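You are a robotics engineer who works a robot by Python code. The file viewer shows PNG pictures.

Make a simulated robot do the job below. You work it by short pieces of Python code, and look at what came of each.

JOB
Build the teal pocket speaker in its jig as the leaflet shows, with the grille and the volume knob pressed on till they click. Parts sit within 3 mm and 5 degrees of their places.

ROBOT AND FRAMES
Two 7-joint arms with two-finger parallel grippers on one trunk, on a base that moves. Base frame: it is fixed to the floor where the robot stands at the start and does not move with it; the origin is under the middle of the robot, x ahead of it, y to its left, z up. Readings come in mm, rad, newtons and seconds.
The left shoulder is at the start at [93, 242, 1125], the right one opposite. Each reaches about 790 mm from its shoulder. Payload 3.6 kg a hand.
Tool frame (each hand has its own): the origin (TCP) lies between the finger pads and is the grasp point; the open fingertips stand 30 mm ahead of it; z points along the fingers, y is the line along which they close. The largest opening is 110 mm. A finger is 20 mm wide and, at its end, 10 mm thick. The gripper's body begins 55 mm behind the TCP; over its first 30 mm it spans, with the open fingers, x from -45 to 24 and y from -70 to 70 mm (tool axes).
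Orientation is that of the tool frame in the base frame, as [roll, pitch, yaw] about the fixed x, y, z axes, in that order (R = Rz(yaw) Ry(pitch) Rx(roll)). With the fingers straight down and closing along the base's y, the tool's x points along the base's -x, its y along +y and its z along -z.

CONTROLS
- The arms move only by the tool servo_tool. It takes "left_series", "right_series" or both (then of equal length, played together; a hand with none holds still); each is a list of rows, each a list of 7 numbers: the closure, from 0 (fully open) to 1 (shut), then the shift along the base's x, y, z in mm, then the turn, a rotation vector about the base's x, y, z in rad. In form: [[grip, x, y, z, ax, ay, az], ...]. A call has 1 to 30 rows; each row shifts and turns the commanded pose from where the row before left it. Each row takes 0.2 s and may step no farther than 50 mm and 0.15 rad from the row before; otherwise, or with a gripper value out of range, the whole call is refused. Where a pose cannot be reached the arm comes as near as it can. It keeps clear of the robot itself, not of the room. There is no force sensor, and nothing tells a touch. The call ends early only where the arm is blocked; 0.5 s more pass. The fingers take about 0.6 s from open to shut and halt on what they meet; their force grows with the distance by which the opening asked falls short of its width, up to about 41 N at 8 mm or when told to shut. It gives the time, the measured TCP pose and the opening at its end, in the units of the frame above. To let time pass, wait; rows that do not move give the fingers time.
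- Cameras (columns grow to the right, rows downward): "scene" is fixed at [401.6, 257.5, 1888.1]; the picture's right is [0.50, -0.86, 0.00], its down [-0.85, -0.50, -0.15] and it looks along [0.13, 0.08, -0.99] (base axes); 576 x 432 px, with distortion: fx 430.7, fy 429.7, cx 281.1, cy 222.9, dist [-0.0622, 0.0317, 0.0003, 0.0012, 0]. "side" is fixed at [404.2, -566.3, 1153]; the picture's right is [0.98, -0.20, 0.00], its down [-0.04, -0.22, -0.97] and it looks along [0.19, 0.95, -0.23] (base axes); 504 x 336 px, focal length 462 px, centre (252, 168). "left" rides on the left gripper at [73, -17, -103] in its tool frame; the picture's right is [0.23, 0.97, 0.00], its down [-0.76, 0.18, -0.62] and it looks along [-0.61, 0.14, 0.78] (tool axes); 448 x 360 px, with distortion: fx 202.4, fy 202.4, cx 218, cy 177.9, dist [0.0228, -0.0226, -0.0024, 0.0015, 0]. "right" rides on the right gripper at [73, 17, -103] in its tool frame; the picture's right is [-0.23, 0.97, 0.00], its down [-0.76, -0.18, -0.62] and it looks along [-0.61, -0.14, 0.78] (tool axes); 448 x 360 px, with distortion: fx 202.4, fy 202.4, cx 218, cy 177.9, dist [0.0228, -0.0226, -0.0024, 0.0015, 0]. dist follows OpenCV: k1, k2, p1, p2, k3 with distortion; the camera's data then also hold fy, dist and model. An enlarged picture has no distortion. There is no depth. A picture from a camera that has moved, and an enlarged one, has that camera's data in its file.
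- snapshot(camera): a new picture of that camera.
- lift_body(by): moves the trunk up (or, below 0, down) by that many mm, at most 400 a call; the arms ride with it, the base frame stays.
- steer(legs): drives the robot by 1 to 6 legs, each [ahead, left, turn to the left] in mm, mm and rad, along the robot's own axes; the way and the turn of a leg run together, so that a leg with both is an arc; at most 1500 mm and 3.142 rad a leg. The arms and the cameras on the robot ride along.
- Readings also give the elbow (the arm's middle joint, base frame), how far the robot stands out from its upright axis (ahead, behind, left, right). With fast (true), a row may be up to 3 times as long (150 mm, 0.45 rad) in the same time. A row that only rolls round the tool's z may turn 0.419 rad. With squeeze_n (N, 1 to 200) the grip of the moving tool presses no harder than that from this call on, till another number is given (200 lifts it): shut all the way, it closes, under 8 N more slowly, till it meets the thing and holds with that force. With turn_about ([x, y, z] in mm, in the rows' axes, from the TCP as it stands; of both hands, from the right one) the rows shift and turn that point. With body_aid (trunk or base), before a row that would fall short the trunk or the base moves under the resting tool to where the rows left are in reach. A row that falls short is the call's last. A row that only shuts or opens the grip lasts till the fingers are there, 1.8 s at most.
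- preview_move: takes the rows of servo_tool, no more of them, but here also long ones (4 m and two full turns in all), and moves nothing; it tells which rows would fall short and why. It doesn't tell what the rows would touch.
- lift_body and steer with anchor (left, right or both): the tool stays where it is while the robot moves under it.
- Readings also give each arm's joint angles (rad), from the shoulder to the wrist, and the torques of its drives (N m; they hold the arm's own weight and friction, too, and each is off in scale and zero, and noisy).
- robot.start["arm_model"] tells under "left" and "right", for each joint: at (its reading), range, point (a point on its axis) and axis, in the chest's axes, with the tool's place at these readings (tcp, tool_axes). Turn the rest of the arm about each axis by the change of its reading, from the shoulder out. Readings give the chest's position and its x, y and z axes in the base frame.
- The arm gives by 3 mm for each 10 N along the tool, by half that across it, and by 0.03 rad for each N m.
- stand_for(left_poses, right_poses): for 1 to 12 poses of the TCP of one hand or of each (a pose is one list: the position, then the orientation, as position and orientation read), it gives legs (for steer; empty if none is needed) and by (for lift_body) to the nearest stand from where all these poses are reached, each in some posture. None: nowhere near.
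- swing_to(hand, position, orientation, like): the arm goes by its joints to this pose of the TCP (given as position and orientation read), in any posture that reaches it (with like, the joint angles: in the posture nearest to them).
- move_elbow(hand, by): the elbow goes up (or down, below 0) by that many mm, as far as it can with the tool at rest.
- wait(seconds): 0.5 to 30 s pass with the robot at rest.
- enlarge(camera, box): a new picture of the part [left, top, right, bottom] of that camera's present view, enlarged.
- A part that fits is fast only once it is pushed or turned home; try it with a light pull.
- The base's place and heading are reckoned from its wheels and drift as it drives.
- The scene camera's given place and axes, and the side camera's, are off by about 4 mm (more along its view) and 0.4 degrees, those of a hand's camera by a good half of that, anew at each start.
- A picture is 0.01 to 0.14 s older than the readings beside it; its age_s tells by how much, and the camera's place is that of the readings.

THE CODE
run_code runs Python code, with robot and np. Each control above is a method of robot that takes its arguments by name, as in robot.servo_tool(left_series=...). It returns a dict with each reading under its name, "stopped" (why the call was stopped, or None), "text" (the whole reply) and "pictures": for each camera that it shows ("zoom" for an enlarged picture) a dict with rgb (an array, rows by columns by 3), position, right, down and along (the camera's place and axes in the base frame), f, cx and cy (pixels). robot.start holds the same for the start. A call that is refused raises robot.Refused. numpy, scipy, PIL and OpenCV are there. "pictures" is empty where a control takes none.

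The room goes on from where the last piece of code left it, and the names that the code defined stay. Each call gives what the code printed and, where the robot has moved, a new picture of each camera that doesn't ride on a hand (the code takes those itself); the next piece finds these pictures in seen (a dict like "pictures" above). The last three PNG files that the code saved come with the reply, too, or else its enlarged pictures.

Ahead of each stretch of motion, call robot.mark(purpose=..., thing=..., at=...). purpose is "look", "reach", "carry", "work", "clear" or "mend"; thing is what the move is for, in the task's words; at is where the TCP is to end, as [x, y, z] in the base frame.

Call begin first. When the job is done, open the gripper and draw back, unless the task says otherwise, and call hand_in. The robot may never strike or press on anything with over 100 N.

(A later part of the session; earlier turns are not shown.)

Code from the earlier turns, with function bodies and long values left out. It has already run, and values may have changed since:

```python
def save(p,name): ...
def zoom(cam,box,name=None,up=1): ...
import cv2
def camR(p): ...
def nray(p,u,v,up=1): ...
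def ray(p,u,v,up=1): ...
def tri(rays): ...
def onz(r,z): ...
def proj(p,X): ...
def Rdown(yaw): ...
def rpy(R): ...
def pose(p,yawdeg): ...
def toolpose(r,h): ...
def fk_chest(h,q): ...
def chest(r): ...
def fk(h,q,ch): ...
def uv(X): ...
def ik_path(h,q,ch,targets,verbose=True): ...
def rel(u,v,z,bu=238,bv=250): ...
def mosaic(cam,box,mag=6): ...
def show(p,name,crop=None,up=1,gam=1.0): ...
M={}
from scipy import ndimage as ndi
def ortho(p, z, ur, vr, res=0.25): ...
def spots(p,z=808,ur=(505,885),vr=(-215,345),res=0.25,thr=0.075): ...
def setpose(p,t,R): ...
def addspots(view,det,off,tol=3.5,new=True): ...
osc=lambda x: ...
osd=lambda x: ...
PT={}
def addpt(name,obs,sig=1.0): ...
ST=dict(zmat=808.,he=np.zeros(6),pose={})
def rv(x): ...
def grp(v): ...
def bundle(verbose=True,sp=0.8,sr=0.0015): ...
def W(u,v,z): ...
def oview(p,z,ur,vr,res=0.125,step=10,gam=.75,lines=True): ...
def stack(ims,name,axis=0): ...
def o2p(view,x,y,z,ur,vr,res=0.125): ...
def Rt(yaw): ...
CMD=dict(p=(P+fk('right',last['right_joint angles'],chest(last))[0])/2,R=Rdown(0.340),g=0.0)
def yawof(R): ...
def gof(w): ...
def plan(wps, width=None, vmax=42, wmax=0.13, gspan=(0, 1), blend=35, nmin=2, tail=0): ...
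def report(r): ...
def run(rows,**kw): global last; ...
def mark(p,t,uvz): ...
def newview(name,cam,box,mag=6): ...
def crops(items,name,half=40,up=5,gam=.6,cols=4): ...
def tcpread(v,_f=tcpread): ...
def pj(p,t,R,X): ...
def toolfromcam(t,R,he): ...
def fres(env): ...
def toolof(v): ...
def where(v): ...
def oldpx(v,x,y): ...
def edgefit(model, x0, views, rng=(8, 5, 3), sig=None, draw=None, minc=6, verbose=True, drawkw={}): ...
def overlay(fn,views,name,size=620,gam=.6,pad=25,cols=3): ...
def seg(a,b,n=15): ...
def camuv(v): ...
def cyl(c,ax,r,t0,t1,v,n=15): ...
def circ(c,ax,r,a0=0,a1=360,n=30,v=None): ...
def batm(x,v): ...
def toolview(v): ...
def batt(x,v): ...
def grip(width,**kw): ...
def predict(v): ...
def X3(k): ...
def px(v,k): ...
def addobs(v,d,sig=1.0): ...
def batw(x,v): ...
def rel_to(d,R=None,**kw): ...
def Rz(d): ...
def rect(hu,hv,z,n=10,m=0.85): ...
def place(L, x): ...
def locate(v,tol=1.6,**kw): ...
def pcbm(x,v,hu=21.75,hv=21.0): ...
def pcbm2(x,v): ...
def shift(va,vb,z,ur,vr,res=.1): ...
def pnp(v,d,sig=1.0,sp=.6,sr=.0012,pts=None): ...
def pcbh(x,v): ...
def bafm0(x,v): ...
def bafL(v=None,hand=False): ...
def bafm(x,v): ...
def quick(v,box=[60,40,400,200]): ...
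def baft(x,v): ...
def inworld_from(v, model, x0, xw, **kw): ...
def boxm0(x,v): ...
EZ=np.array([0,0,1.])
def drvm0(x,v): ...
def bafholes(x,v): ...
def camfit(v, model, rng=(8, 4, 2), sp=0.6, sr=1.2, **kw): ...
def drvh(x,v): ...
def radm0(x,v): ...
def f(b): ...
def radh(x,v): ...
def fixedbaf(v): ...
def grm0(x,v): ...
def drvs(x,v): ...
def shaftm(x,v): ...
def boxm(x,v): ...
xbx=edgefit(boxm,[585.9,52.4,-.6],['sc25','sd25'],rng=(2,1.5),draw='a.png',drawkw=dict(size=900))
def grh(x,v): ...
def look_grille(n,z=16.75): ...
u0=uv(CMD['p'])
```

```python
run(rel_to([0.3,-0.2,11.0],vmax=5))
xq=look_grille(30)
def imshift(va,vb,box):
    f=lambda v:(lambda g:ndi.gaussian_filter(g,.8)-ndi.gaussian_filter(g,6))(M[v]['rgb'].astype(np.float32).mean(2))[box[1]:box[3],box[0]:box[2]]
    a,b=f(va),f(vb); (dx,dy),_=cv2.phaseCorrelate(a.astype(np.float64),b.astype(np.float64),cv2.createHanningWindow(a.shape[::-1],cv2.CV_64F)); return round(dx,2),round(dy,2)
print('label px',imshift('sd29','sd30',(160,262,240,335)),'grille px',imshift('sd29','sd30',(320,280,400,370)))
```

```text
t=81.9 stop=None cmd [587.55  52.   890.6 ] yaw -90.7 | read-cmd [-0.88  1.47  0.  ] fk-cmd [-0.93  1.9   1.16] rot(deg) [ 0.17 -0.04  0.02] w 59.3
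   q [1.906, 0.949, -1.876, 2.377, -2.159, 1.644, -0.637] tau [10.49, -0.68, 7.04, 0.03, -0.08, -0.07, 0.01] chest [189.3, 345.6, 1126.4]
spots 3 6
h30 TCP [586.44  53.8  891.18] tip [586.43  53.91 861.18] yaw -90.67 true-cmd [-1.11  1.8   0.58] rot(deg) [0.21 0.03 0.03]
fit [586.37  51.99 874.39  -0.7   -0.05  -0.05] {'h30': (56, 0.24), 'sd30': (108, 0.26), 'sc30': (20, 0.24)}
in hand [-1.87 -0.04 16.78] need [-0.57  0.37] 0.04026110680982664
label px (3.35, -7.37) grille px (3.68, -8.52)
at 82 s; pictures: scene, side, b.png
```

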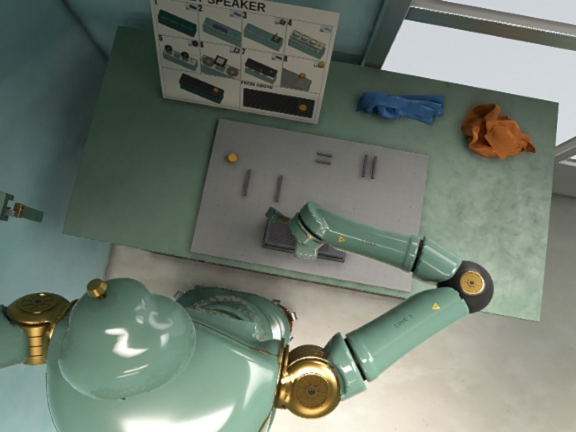

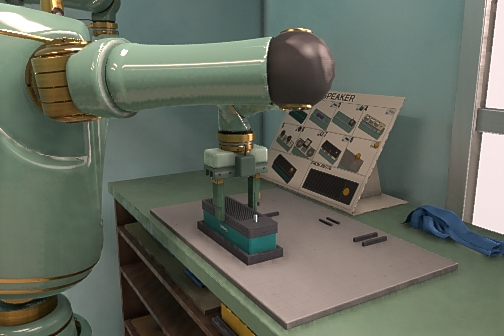

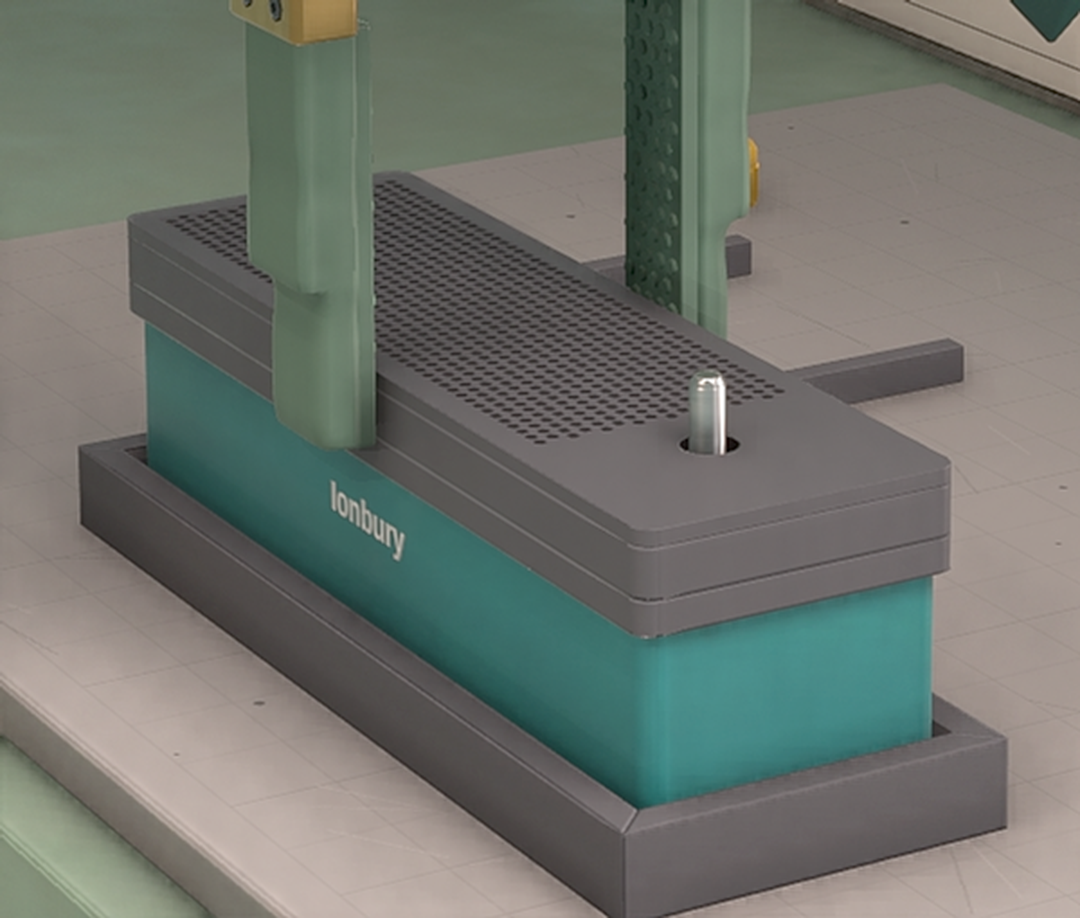

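```python
run(rel_to([-0.6,0.4,-3.2],vmax=3))
mark('clear','grille',(585.8,54.4,925))
grip(72)
def knm(x,v):
    c=np.array(x[:3]); r,t,r2=x[3],x[4],x[5]
    L=[circ(c-.5*EZ,EZ,r2,100,260,v=v),circ(c-t*EZ,EZ,r,-80,80,v=v)]
    return L+(cyl(c,EZ,r,-t+1,-6,v,6) if v[:2]=='sd' else [])
print(PT['knobtop'])
xk=edgefit(knm,[*PT['knobtop'],11.5,14,10.5],['sc2','h1','sd1'],rng=(5,3,2),draw='a.png',drawkw=dict(size=450))
z=zoom('scene',[272,56,320,92]); show(z,'c.png',up=1.6,gam=.6)
```

```text
t=82.7 stop=None cmd [586.95  52.4  887.4 ] yaw -90.7 | read-cmd [-0.45  1.77  1.  ] fk-cmd [-1.13  2.11  1.64] rot(deg) [ 0.17 -0.09  0.02] w 59.3
   q [1.899, 0.946, -1.88, 2.379, -2.169, 1.639, -0.627] tau [10.06, 0.1, 6.23, 0.24, 0.01, 0.0, -0.17] chest [189.3, 345.5, 1126.5]
t=83.3 stop=None cmd [586.95  52.4  887.4 ] yaw -90.7 | read-cmd [-1.15  1.6   0.8 ] fk-cmd [-1.9   1.93  1.19] rot(deg) [ 0.17 -0.09  0.02] w 72.3
   q [1.897, 0.948, -1.88, 2.381, -2.171, 1.639, -0.627] tau [9.59, -0.1, 6.26, -0.14, 0.11, -0.04, -0.13] chest [189.1, 345.6, 1126.5]
[764.19 271.43 825.54]
fit [764.47 271.67 826.18  10.88  14.05  10.36] {'sc2': (60, 0.23), 'h1': (60, 0.28), 'sd1': (72, 0.23)}
at 83 s; pictures: scene, side, a.png, c.png
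```

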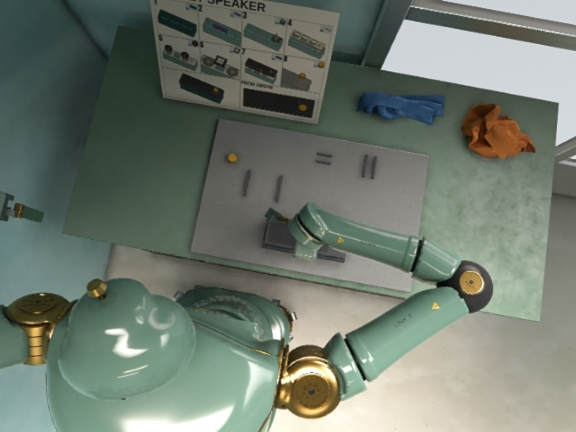

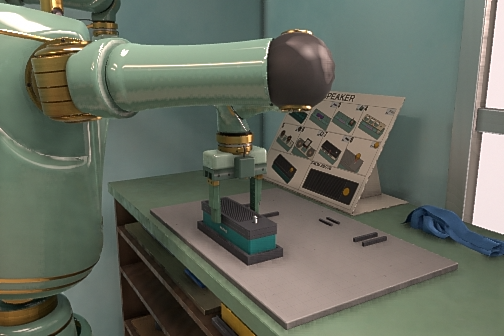

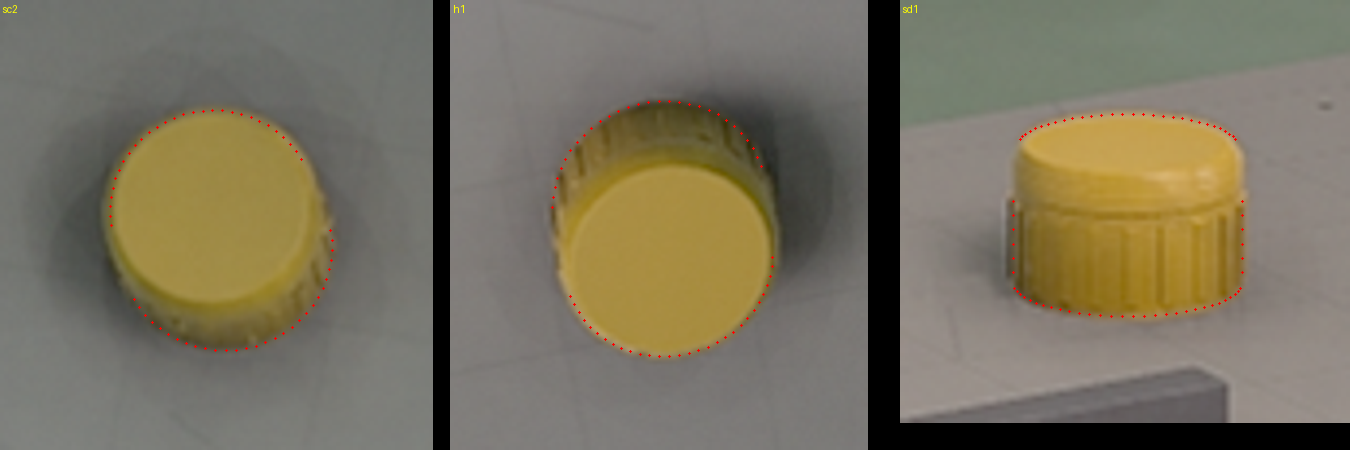

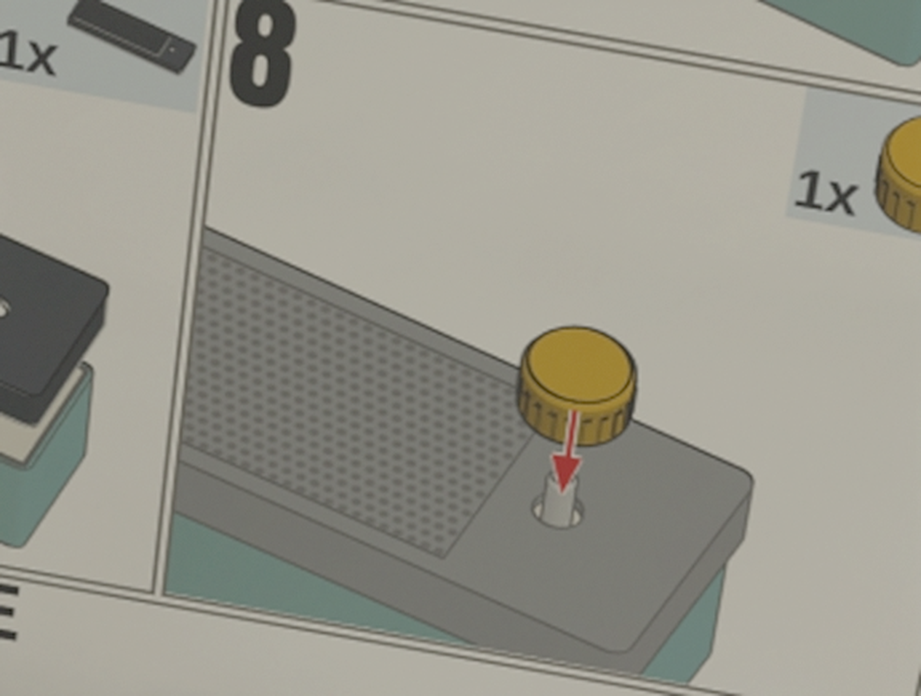

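```python
u0=uv(CMD['p'])
mark('reach','volume knob',(764.4,271.6,844))
run(plan([((u0[0],u0[1],930),None),((765.4,270.3,915),None),((765.4,270.3,844.2),None)],blend=22,vmax=40,width=38,gspan=(.3,.65),tail=1))
newview('h31','right',[100,20,350,210]); locate('h31',tol=2.2); bundle(False,sp=.5); where('h31')
def knh(x,v):
    c=np.array(x[:3]); ax=EZ if len(x)<5 else rv(np.radians([x[3],x[4],0]))@EZ
    if v[0]=='h': return [circ(c-.5*ax,ax,10.5,120,250,v=v),circ(c-14.05*ax,ax,11.1,-60,60,v=v)]
    return [circ(c-.5*ax,ax,10.5,130,230,v=v,n=14),circ(c-14.05*ax,ax,11.1,-45,45,v=v,n=14)]
x=edgefit(knh,xk[:3],['h31'],rng=(8,4,2),sig=[3,3,.3],draw='a.png',drawkw=dict(size=600,pad=150)); P,R=toolof('h31'); print('centre - tip',x-uv(P+30*R[:,2]))
newview('sc31','scene',[258,205,354,277]); newview('sd31','side',[195,190,290,265])
show(M['sd31'],'b.png',up=1.6,gam=.7); show(M['sc31'],'c.png',up=1.4,gam=.7)
```

```text
t=86.2 stop=None cmd [765.4 270.3 844.2] yaw -90.7 | read-cmd [0.66 0.63 2.6 ] fk-cmd [1.34 0.91 2.7 ] rot(deg) [-0.17  0.15 -0.09] w 38.0
   q [1.754, 0.051, -1.826, 1.216, -1.972, 1.581, -0.874] tau [16.59, 0.53, 6.86, -1.1, 0.07, -0.17, -0.02] chest [189.8, 346.8, 1125.4]
spots 3 3
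h31 TCP [766.04 271.15 847.12] tip [765.96 271.04 817.12] yaw -90.74 true-cmd [0.64 0.85 2.92] rot(deg) [-0.22  0.15 -0.04]
fit [764.47 271.14 824.39] {'h31': (60, 0.22)}
centre - tip [-1.49  0.1   7.27]
at 86 s; pictures: scene, side, a.png, b.png, c.png
```

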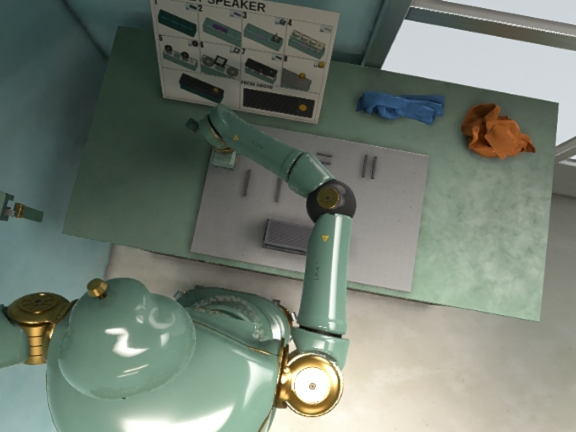

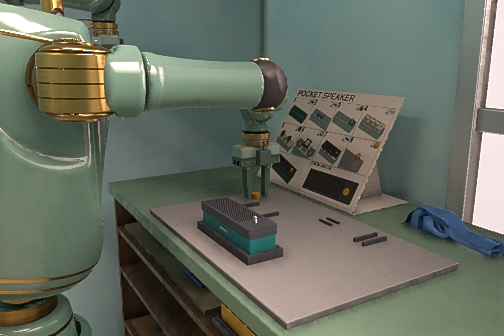

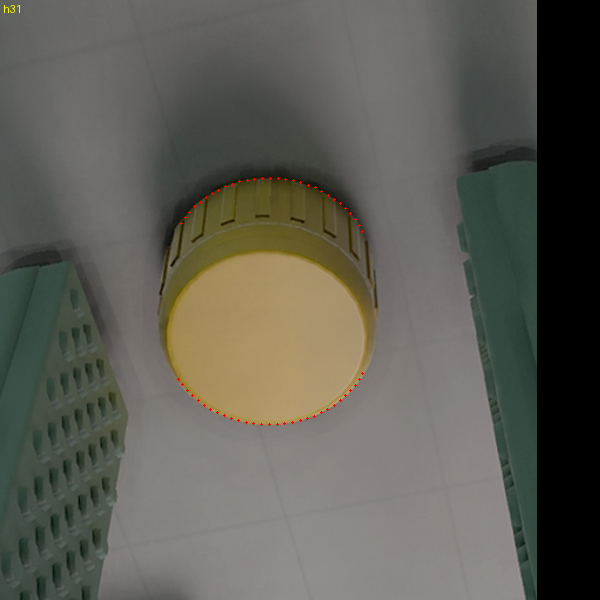

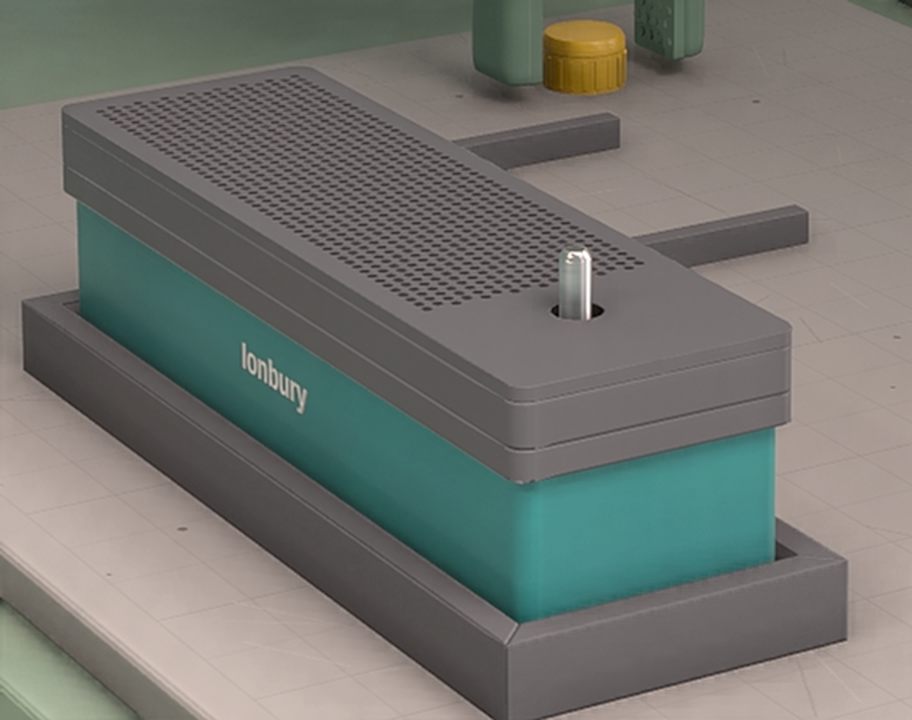

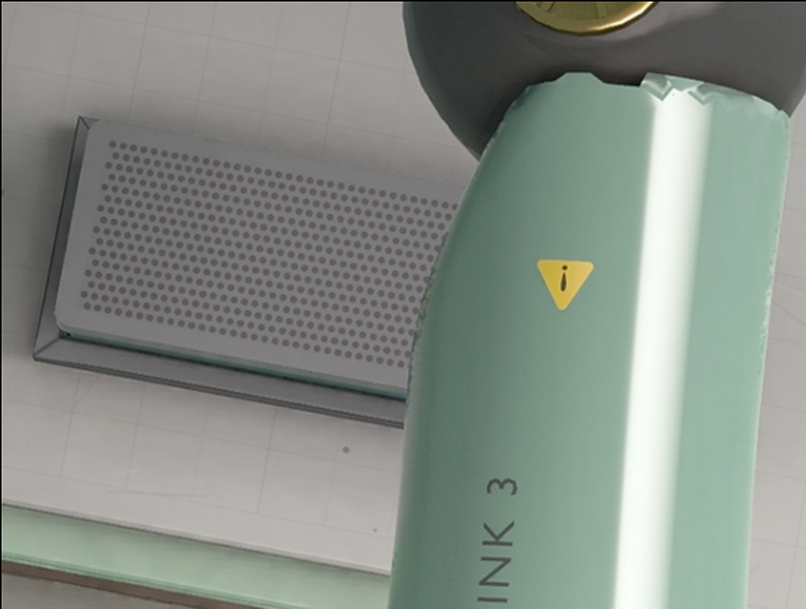

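```python
d=W(-0.2,0.4,-0.5)
run([[gof(30),*map(float,d),0,0,0]])
newview('h32','right',[100,20,350,210]); locate('h32',tol=2.2); bundle(False,sp=.5); where('h32')
P,R=toolof('h32'); print('centre - tip',xk[:3]-uv(P+30*R[:,2]))
def knh0(x,v):
    c=np.array([x[0],x[1],826.1]); ax=EZ
    return [circ(c-.5*ax,ax,x[2],110,250,v=v),circ(c-14.05*ax,ax,x[3],-70,70,v=v),circ(c,ax,x[4],-70,70,v=v)]
xk2=edgefit(knh0,[764.4,271.6,10.5,11,9.8],['h32','h31'],rng=(6,3,2),sig=[.3,.3,1,1,1],draw='a.png',drawkw=dict(size=500,pad=60))
```

```text
t=87.0 stop=None cmd [765.2 270.7 843.7] yaw -90.7 | read-cmd [0.48 1.22 1.2 ] fk-cmd [1.05 1.97 1.57] rot(deg) [-0.17  0.15 -0.09] w 30.4
   q [1.751, 0.047, -1.827, 1.213, -1.972, 1.578, -0.873] tau [16.51, 0.56, 7.09, -0.89, 0.07, -0.06, -0.07] chest [189.9, 346.9, 1125.4]
spots 3 3
h32 TCP [765.73 272.11 845.24] tip [765.65 271.99 815.24] yaw -90.74 true-cmd [0.53 1.41 1.54] rot(deg) [-0.23  0.16 -0.03]
centre - tip [-1.18 -0.32 10.93]
fit [764.7  272.2   10.29  10.92   9.8 ] {'h32': (90, 0.2), 'h31': (90, 0.2)}
at 87 s; pictures: scene, side, a.png
```

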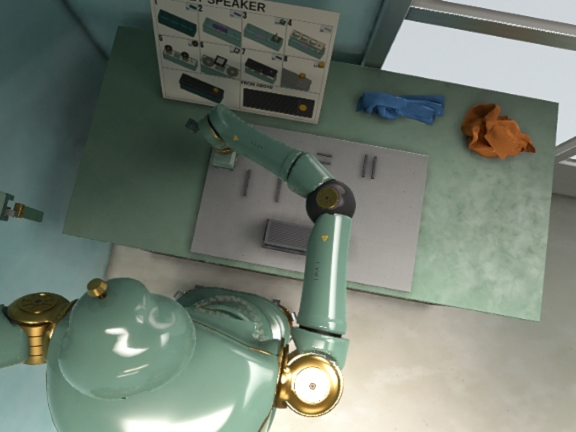

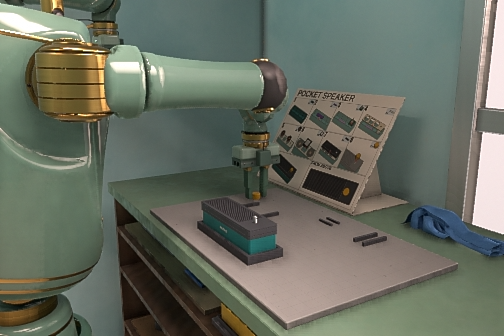

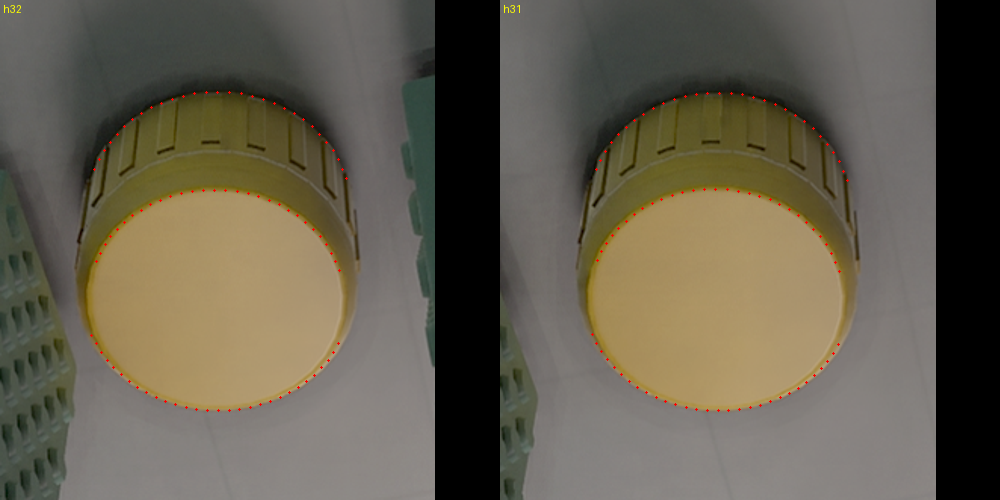

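```python
d=W(-0.9,0,-0.3)
run([[gof(26),*map(float,d),0,0,0],[1,0,0,0,0,0,0]])
mark('carry','volume knob',(585.1,-15.2,906))
u0=uv(CMD['p'])
run(plan([((u0[0],u0[1],900),None),((640,70,950),None),((585.8,-16.5,955),None),((585.8,-16.5,938),None)],blend=30,vmax=38,tail=2))
newview('h33','right',[100,0,380,220]); newview('sd33','side',[215,170,299,245]); locate('h33',tol=2.2)
show(M['h33'],'a.png',gam=.6,up=.7); show(M['sd33'],'b.png',up=2,gam=.7)
```

```text
t=87.8 stop=None cmd [764.3 270.7 843.4] yaw -90.7 | read-cmd [0.46 0.17 1.2 ] fk-cmd [0.45 1.87 1.87] rot(deg) [-0.06  0.15  0.02] w 20.4
   q [1.751, 0.052, -1.826, 1.225, -1.974, 1.574, -0.866] tau [16.34, -0.77, 6.72, -1.45, 0.12, 0.01, -0.06] chest [189.9, 346.8, 1125.4]
t=90.9 stop=None cmd [585.8 -16.5 938. ] yaw -90.7 | read-cmd [-3.05  1.91  1.7 ] fk-cmd [-0.77  2.85  1.23] rot(deg) [-0.06  0.15  0.02] w 20.4
   q [2.119, 1.208, -1.916, 2.396, -2.054, 1.766, -0.951] tau [8.21, -1.55, 6.17, -0.49, 0.06, -0.07, -0.16] chest [189.7, 346.6, 1125.4]
spots 6 10
at 91 s; pictures: scene, side, a.png, b.png
```

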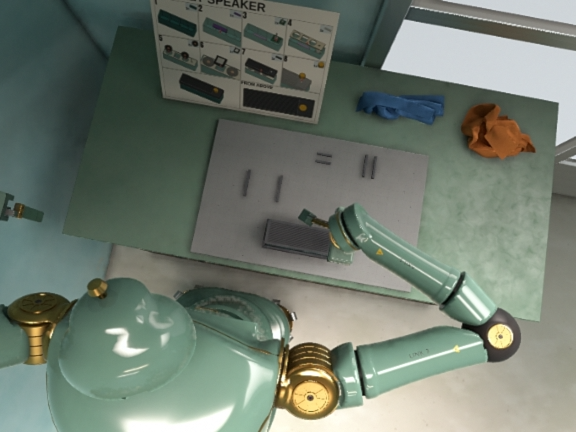

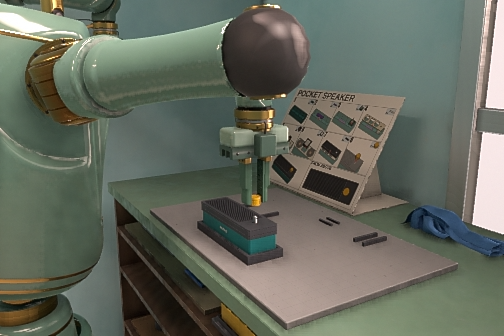

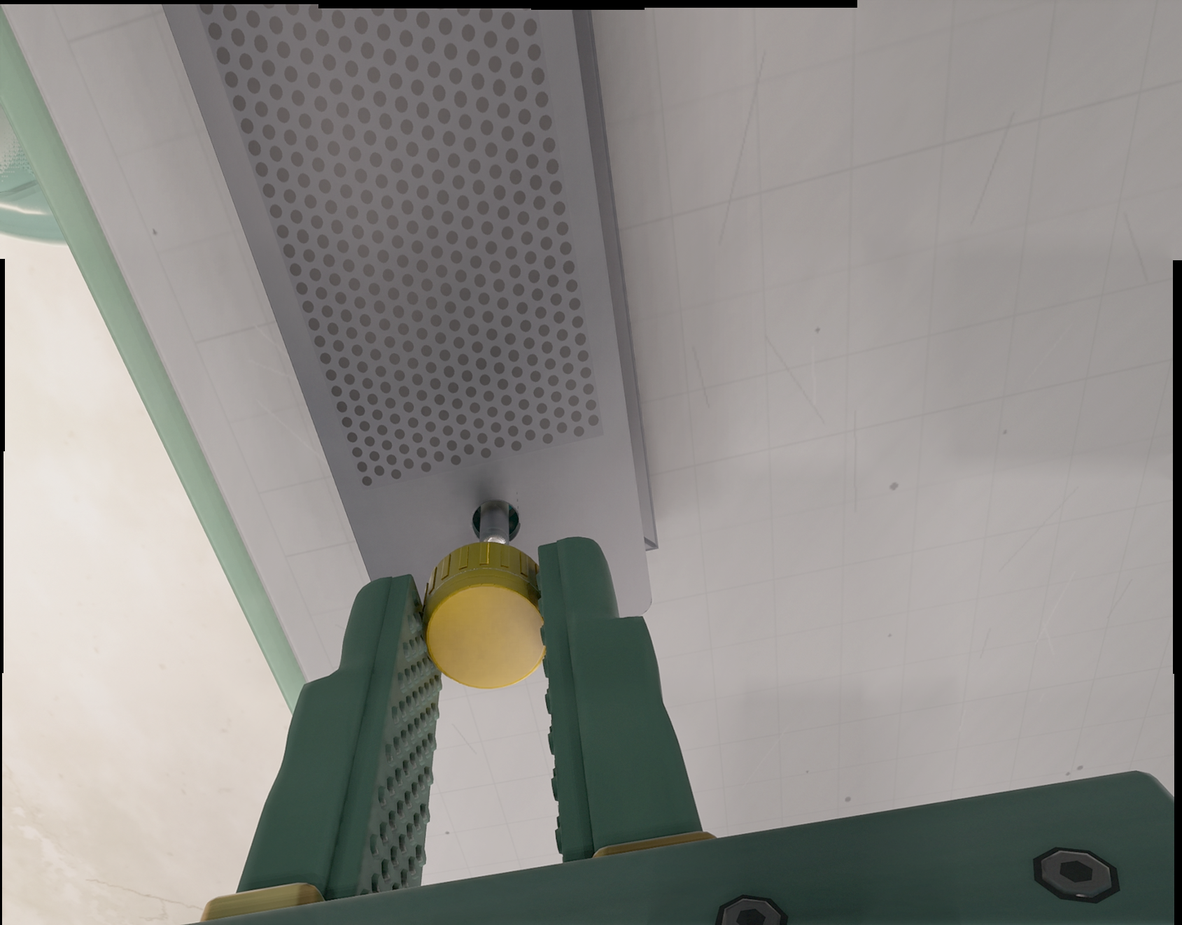

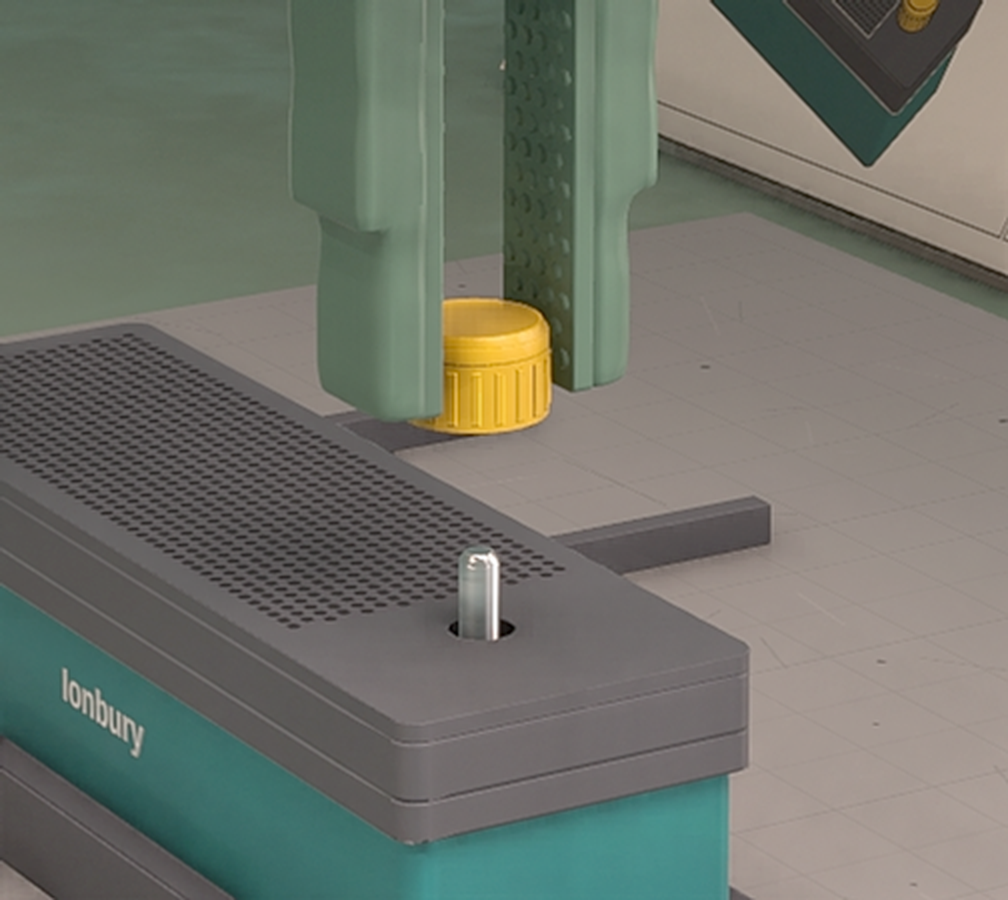

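```python
bundle(False,sp=.5); where('h33'); print(ST['det']['tcp h33'],np.abs(ST['det']['h33']).max())
def knh(x,v):
    c=np.array(x[:3]); ax=EZ if len(x)<5 else rv(np.radians([x[3],x[4],0]))@EZ
    if v[0]=='h': return [circ(c-.5*ax,ax,10.29,125,235,v=v),circ(c-14.05*ax,ax,10.92,-55,55,v=v),circ(c,ax,9.8,-60,60,v=v)]
    return [circ(c-.5*ax,ax,10.36,120,205,v=v,n=14),circ(c-14.05*ax,ax,10.92,-25,70,v=v,n=14),cyl(c,ax,10.9,-3.5,-1.8,v,4)[0]]
P,R=toolof('h33'); c=uv(P+R@[0,0,19.1])
xn=edgefit(knh,[*c,0,0],['h33','sd33'],rng=(6,3,2),sig=[3,3,2,1,1],draw='a.png',drawkw=dict(size=500,pad=30)); kin=R.T@(W(*xn[:3])-P); print('in hand',kin)
def shm(x,v):
    c=np.array([x[0],x[1],0.]); h=np.array([x[3],x[4],x[5]])
    if v[0]=='h': return cyl(c,EZ,x[2],869,880,v)+[circ(h,EZ,4.87,-120,-45,n=10,v=v),circ(h,EZ,4.87,45,120,n=10,v=v),circ(h,EZ,4.87,-30,30,n=10,v=v)]
    return cyl(c,EZ,x[2],873.5,880.5,v)+[circ(h,EZ,4.87,-125,-45,n=10,v=v),circ(h,EZ,4.87,45,125,n=10,v=v)]
xsft=edgefit(shm,[585,-15.1,2.6,585.1,-15.4,872],['h33','sd33'],rng=(5,3,2),sig=[3,3,.5,3,3,.5],draw='b.png',drawkw=dict(size=500,pad=20))
print('need',xsft[:2]-xn[:2])
```

```text
h33 TCP [583.87 -14.55 939.1 ] tip [583.78 -14.55 909.1 ] yaw -90.71 true-cmd [-1.93  1.95  1.1 ] rot(deg) [ 0.01  0.16 -0.01]
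[ 0.32 -0.16 -0.13 -0.42  0.16 -0.08] 0.30983958505350984
fit [583.95 -14.34 919.58   0.01   0.73] {'h33': (90, 0.23), 'sd33': (32, 0.75)}
in hand [ 0.21  0.13 19.51]
fit [584.82 -14.44   2.98 584.95 -14.95 871.79] {'h33': (58, 0.22), 'sd33': (50, 0.22)}
need [ 0.87 -0.1 ]
at 91 s; pictures: a.png, b.png
```

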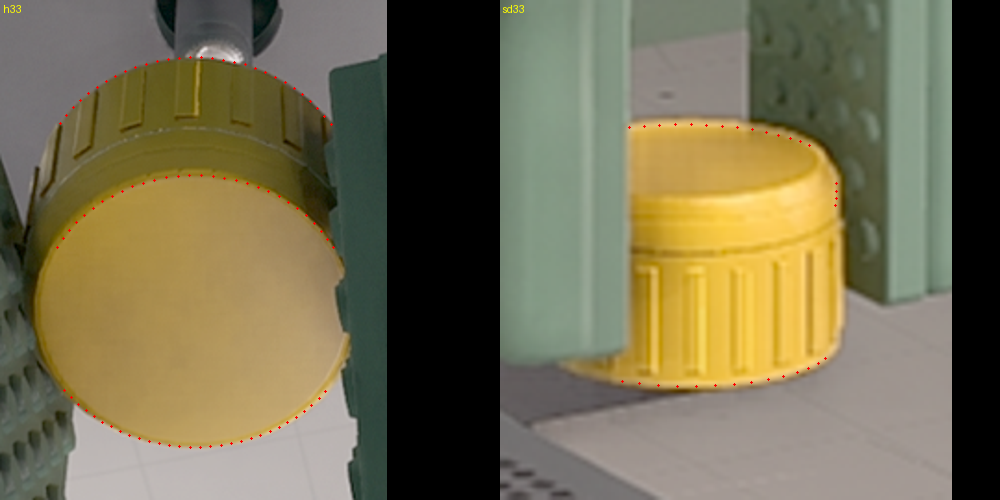

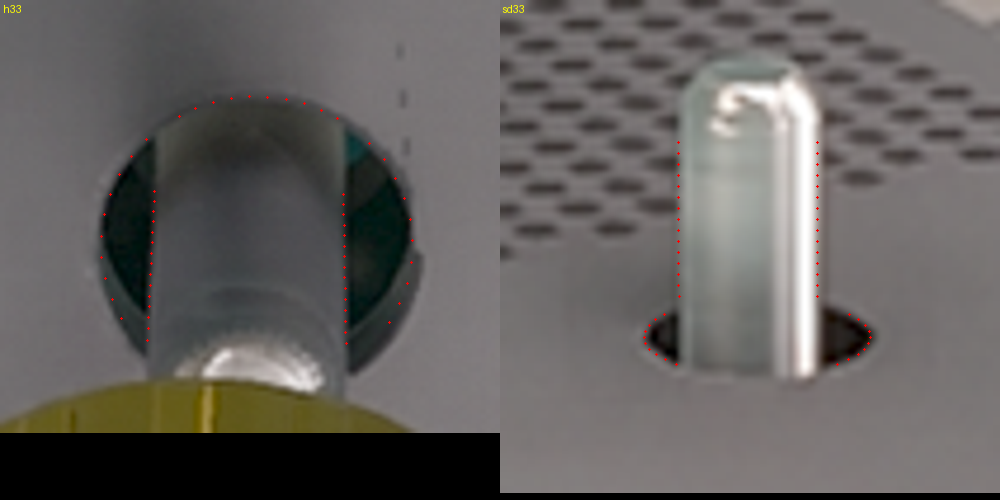

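```python
run(rel_to([0.6,-0.1,-20.5],vmax=10))
def look_knob(n):
    newview(f'h{n}','right',[100,0,380,220]); newview(f'sd{n}','side',[215,185,299,260]); locate(f'h{n}',tol=2.2); bundle(False,sp=.5); where(f'h{n}')
    P,R=toolof(f'h{n}'); c=uv(P+R@kin); print('by hand pose',c)
    x=edgefit(knh,[*c,0,0.5],[f'h{n}',f'sd{n}'],rng=(4,2),sig=[3,3,2,1,1]); print('in hand',R.T@(W(*x[:3])-P),'need',xsft[:2]-x[:2])
    show(M[f'sd{n}'],'b.png',up=2,gam=.7); return x
xn=look_knob(34)
```

```text
t=92.2 stop=None cmd [586.4 -16.6 917.5] yaw -90.7 | read-cmd [-1.81  2.08  0.7 ] fk-cmd [-1.06  2.68  0.91] rot(deg) [-0.06  0.15  0.02] w 20.4
   q [2.063, 1.204, -1.939, 2.393, -2.098, 1.716, -0.923] tau [8.05, -1.8, 5.94, -0.4, 0.07, -0.07, -0.04] chest [189.8, 346.6, 1125.4]
spots 3 6
h34 TCP [584.93 -14.57 918.49] tip [584.83 -14.61 888.49] yaw -90.72 true-cmd [-1.47  2.03  0.99] rot(deg) [-0.07  0.18 -0.02]
by hand pose [585.   -14.39 898.97]
fit [585.08 -14.22 899.36  -0.16   0.56] {'h34': (90, 0.17), 'sd34': (32, 0.62)}
in hand [ 0.38  0.21 19.13] need [-0.26 -0.22]
at 92 s; pictures: scene, side, b.png
```

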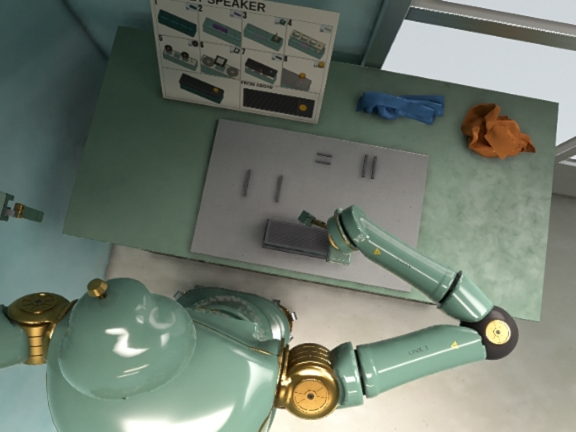

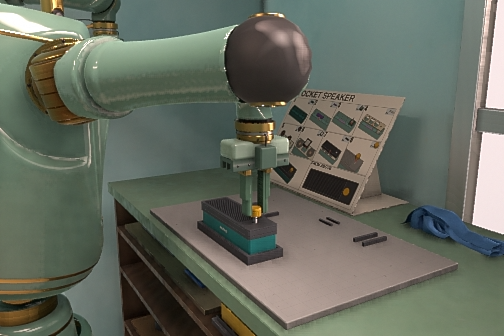

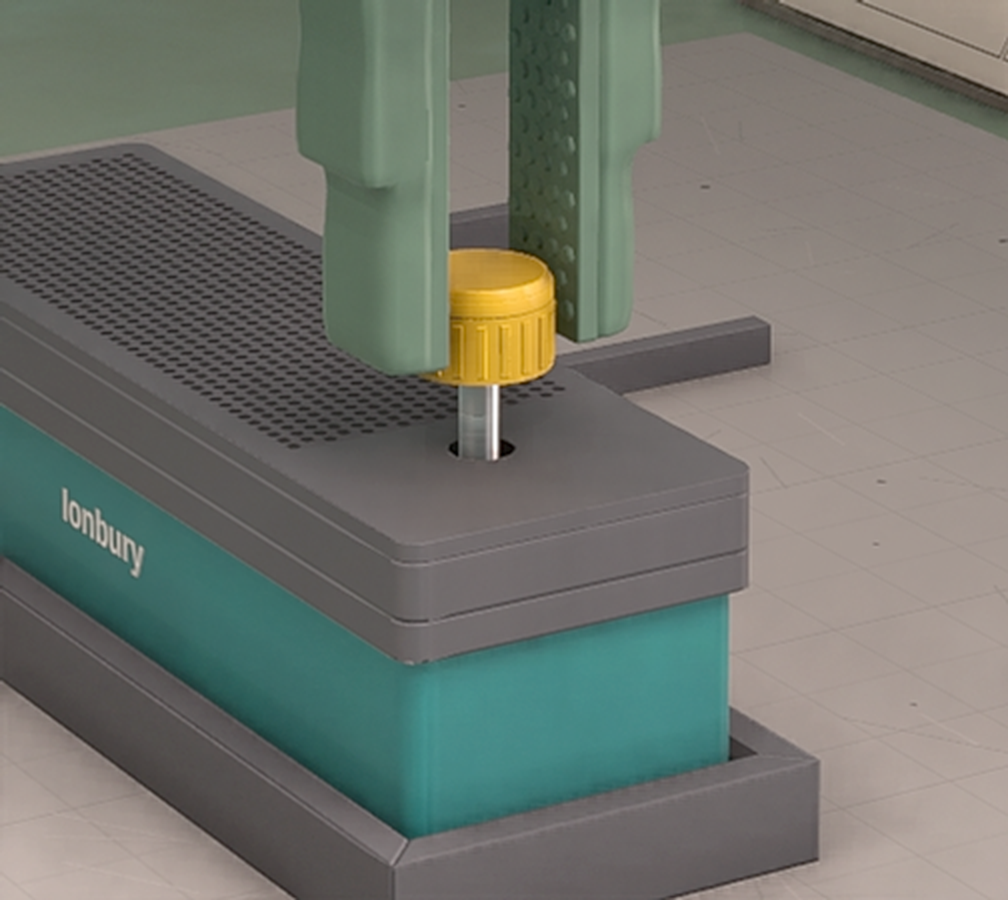

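```python
u0=uv(CMD['p'])
run(plan([(tuple(u0+[-0.2,-0.25,-1]),None),(tuple(u0+[-0.2,-0.25,-12]),None)],vmax=4,blend=.6))
xn=look_knob(35)
```

```text
t=93.7 stop=None cmd [586.2  -16.85 905.5 ] yaw -90.7 | read-cmd [-2.29  2.79  0.8 ] fk-cmd [-0.3   2.58  2.07] rot(deg) [0.06 0.15 0.02] w 20.4
   q [2.033, 1.203, -1.95, 2.389, -2.122, 1.688, -0.906] tau [7.66, -0.96, 5.75, 0.23, 0.05, -0.05, 0.01] chest [189.8, 346.7, 1125.4]
spots 3 5
h35 TCP [585.09 -14.65 907.41] tip [585.   -14.64 877.41] yaw -90.76 true-cmd [-1.11  2.2   1.91] rot(deg) [ 0.03  0.17 -0.06]
by hand pose [585.16 -14.44 887.89]
fit [585.22 -14.34 888.11  -0.04   0.64] {'h35': (90, 0.24), 'sd35': (32, 0.69)}
in hand [ 0.31  0.18 19.29] need [-0.4  -0.11]
at 94 s; pictures: scene, side, b.png
```

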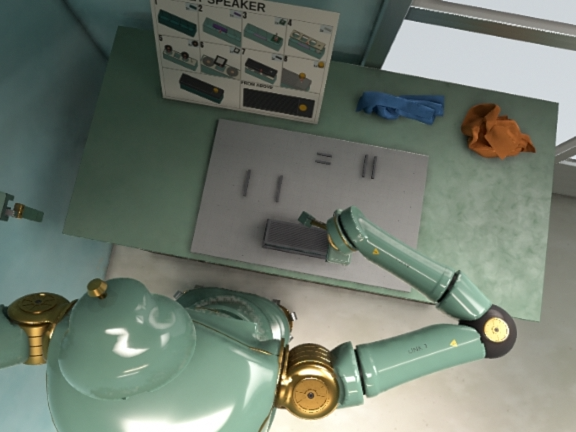

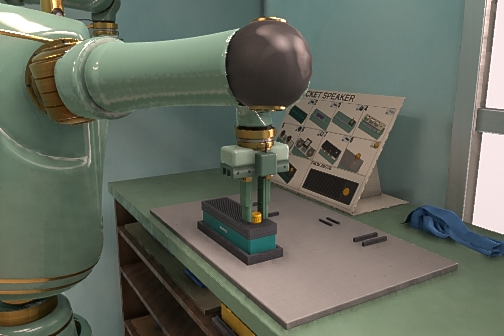

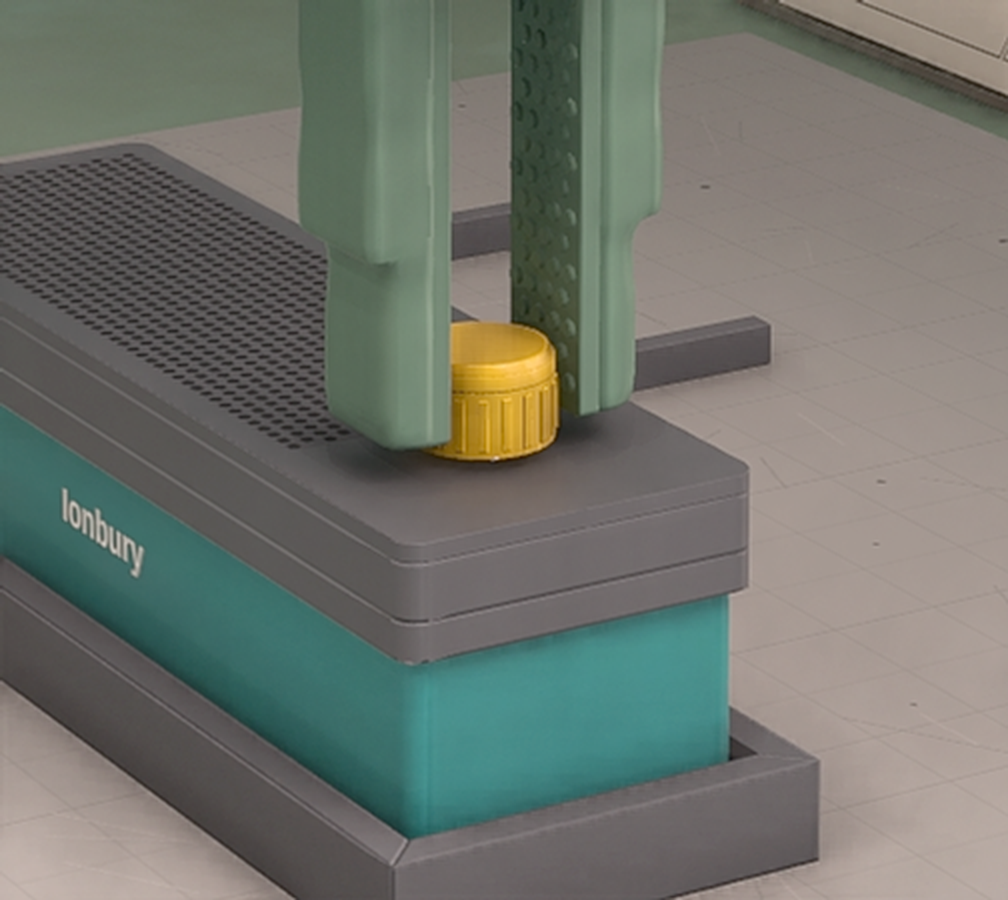

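```python
mark('work','volume knob',(585,-14.6,906.3))
run(rel_to([0,0,-7],vmax=3,tail=1))
xn=look_knob(36)
```

```text
t=95.0 stop=None cmd [586.2  -16.85 898.5 ] yaw -90.7 | read-cmd [-2.52  2.77  7.5 ] fk-cmd [-1.46  1.26  9.06] rot(deg) [ 0.05 -0.26  0.02] w 20.4
   q [2.028, 1.203, -1.95, 2.389, -2.131, 1.684, -0.904] tau [1.93, -1.41, 1.14, 0.41, 0.28, -0.21, -0.04] chest [187.8, 345.0, 1126.2]
spots 3 5
h36 TCP [584.58 -14.69 906.99] tip [584.72 -14.7  876.99] yaw -90.75 true-cmd [-1.62  2.16  8.49] rot(deg) [-0.04 -0.27 -0.05]
by hand pose [584.81 -14.49 887.47]
fit [584.89 -14.39 887.77  -0.04   0.43] {'h36': (90, 0.22), 'sd36': (32, 0.82)}
in hand [ 0.31  0.21 19.22] need [-0.07 -0.05]
at 95 s; pictures: scene, side, b.png
```

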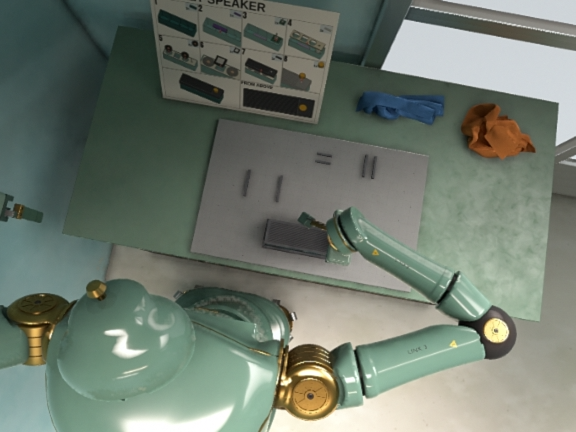

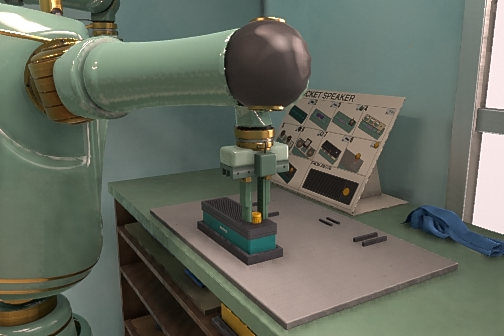

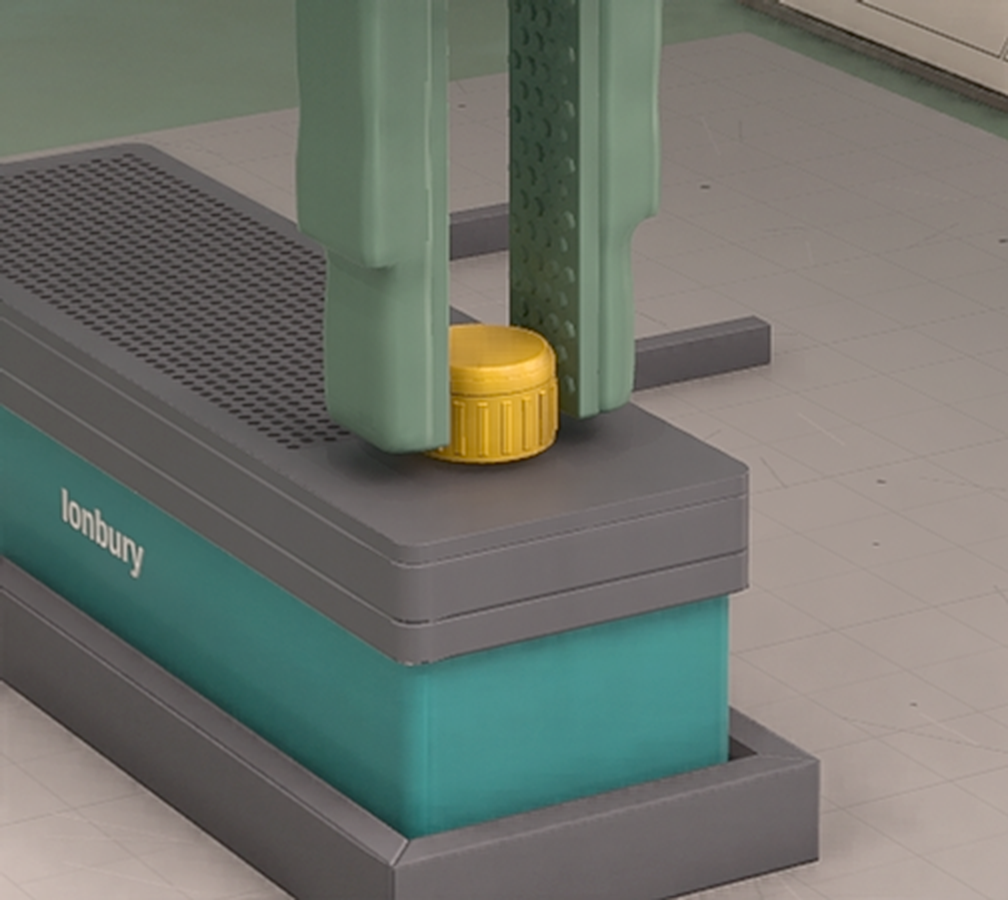

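```python
run(rel_to([0,0,-4.2],vmax=2.5,tail=1))
xn=look_knob(37)
print('knob px',imshift('sd35','sd36',(228,155,285,235)),imshift('sd36','sd37',(228,155,285,235)),'grille px',imshift('sd35','sd36',(170,255,240,345)),imshift('sd36','sd37',(170,255,240,345)))
```

```text
t=96.1 stop=None cmd [586.2  -16.85 894.3 ] yaw -90.7 | read-cmd [-0.92  2.19  9.9 ] fk-cmd [-1.93  1.55 11.08] rot(deg) [ 0.05 -0.26  0.02] w 20.7
   q [2.021, 1.204, -1.951, 2.389, -2.135, 1.679, -0.904] tau [1.34, -1.32, 0.34, -0.89, -0.05, -0.15, -0.04] chest [187.6, 345.4, 1126.1]
spots 3 5
h37 TCP [584.78 -14.65 904.95] tip [584.92 -14.64 874.95] yaw -90.7 true-cmd [-1.42  2.2  10.65] rot(deg) [ 0.03 -0.25  0.  ]
by hand pose [585.   -14.44 885.44]
fit [584.92 -14.73 886.03   0.65  -2.26] {'h37': (71, 0.47), 'sd37': (23, 0.4)}
in hand [-0.09  0.05 18.92] need [-0.1   0.29]
knob px (-0.32, 1.49) (-0.15, 0.51) grille px (0.19, 0.57) (0.09, 0.1)
at 96 s; pictures: scene, side, b.png
```

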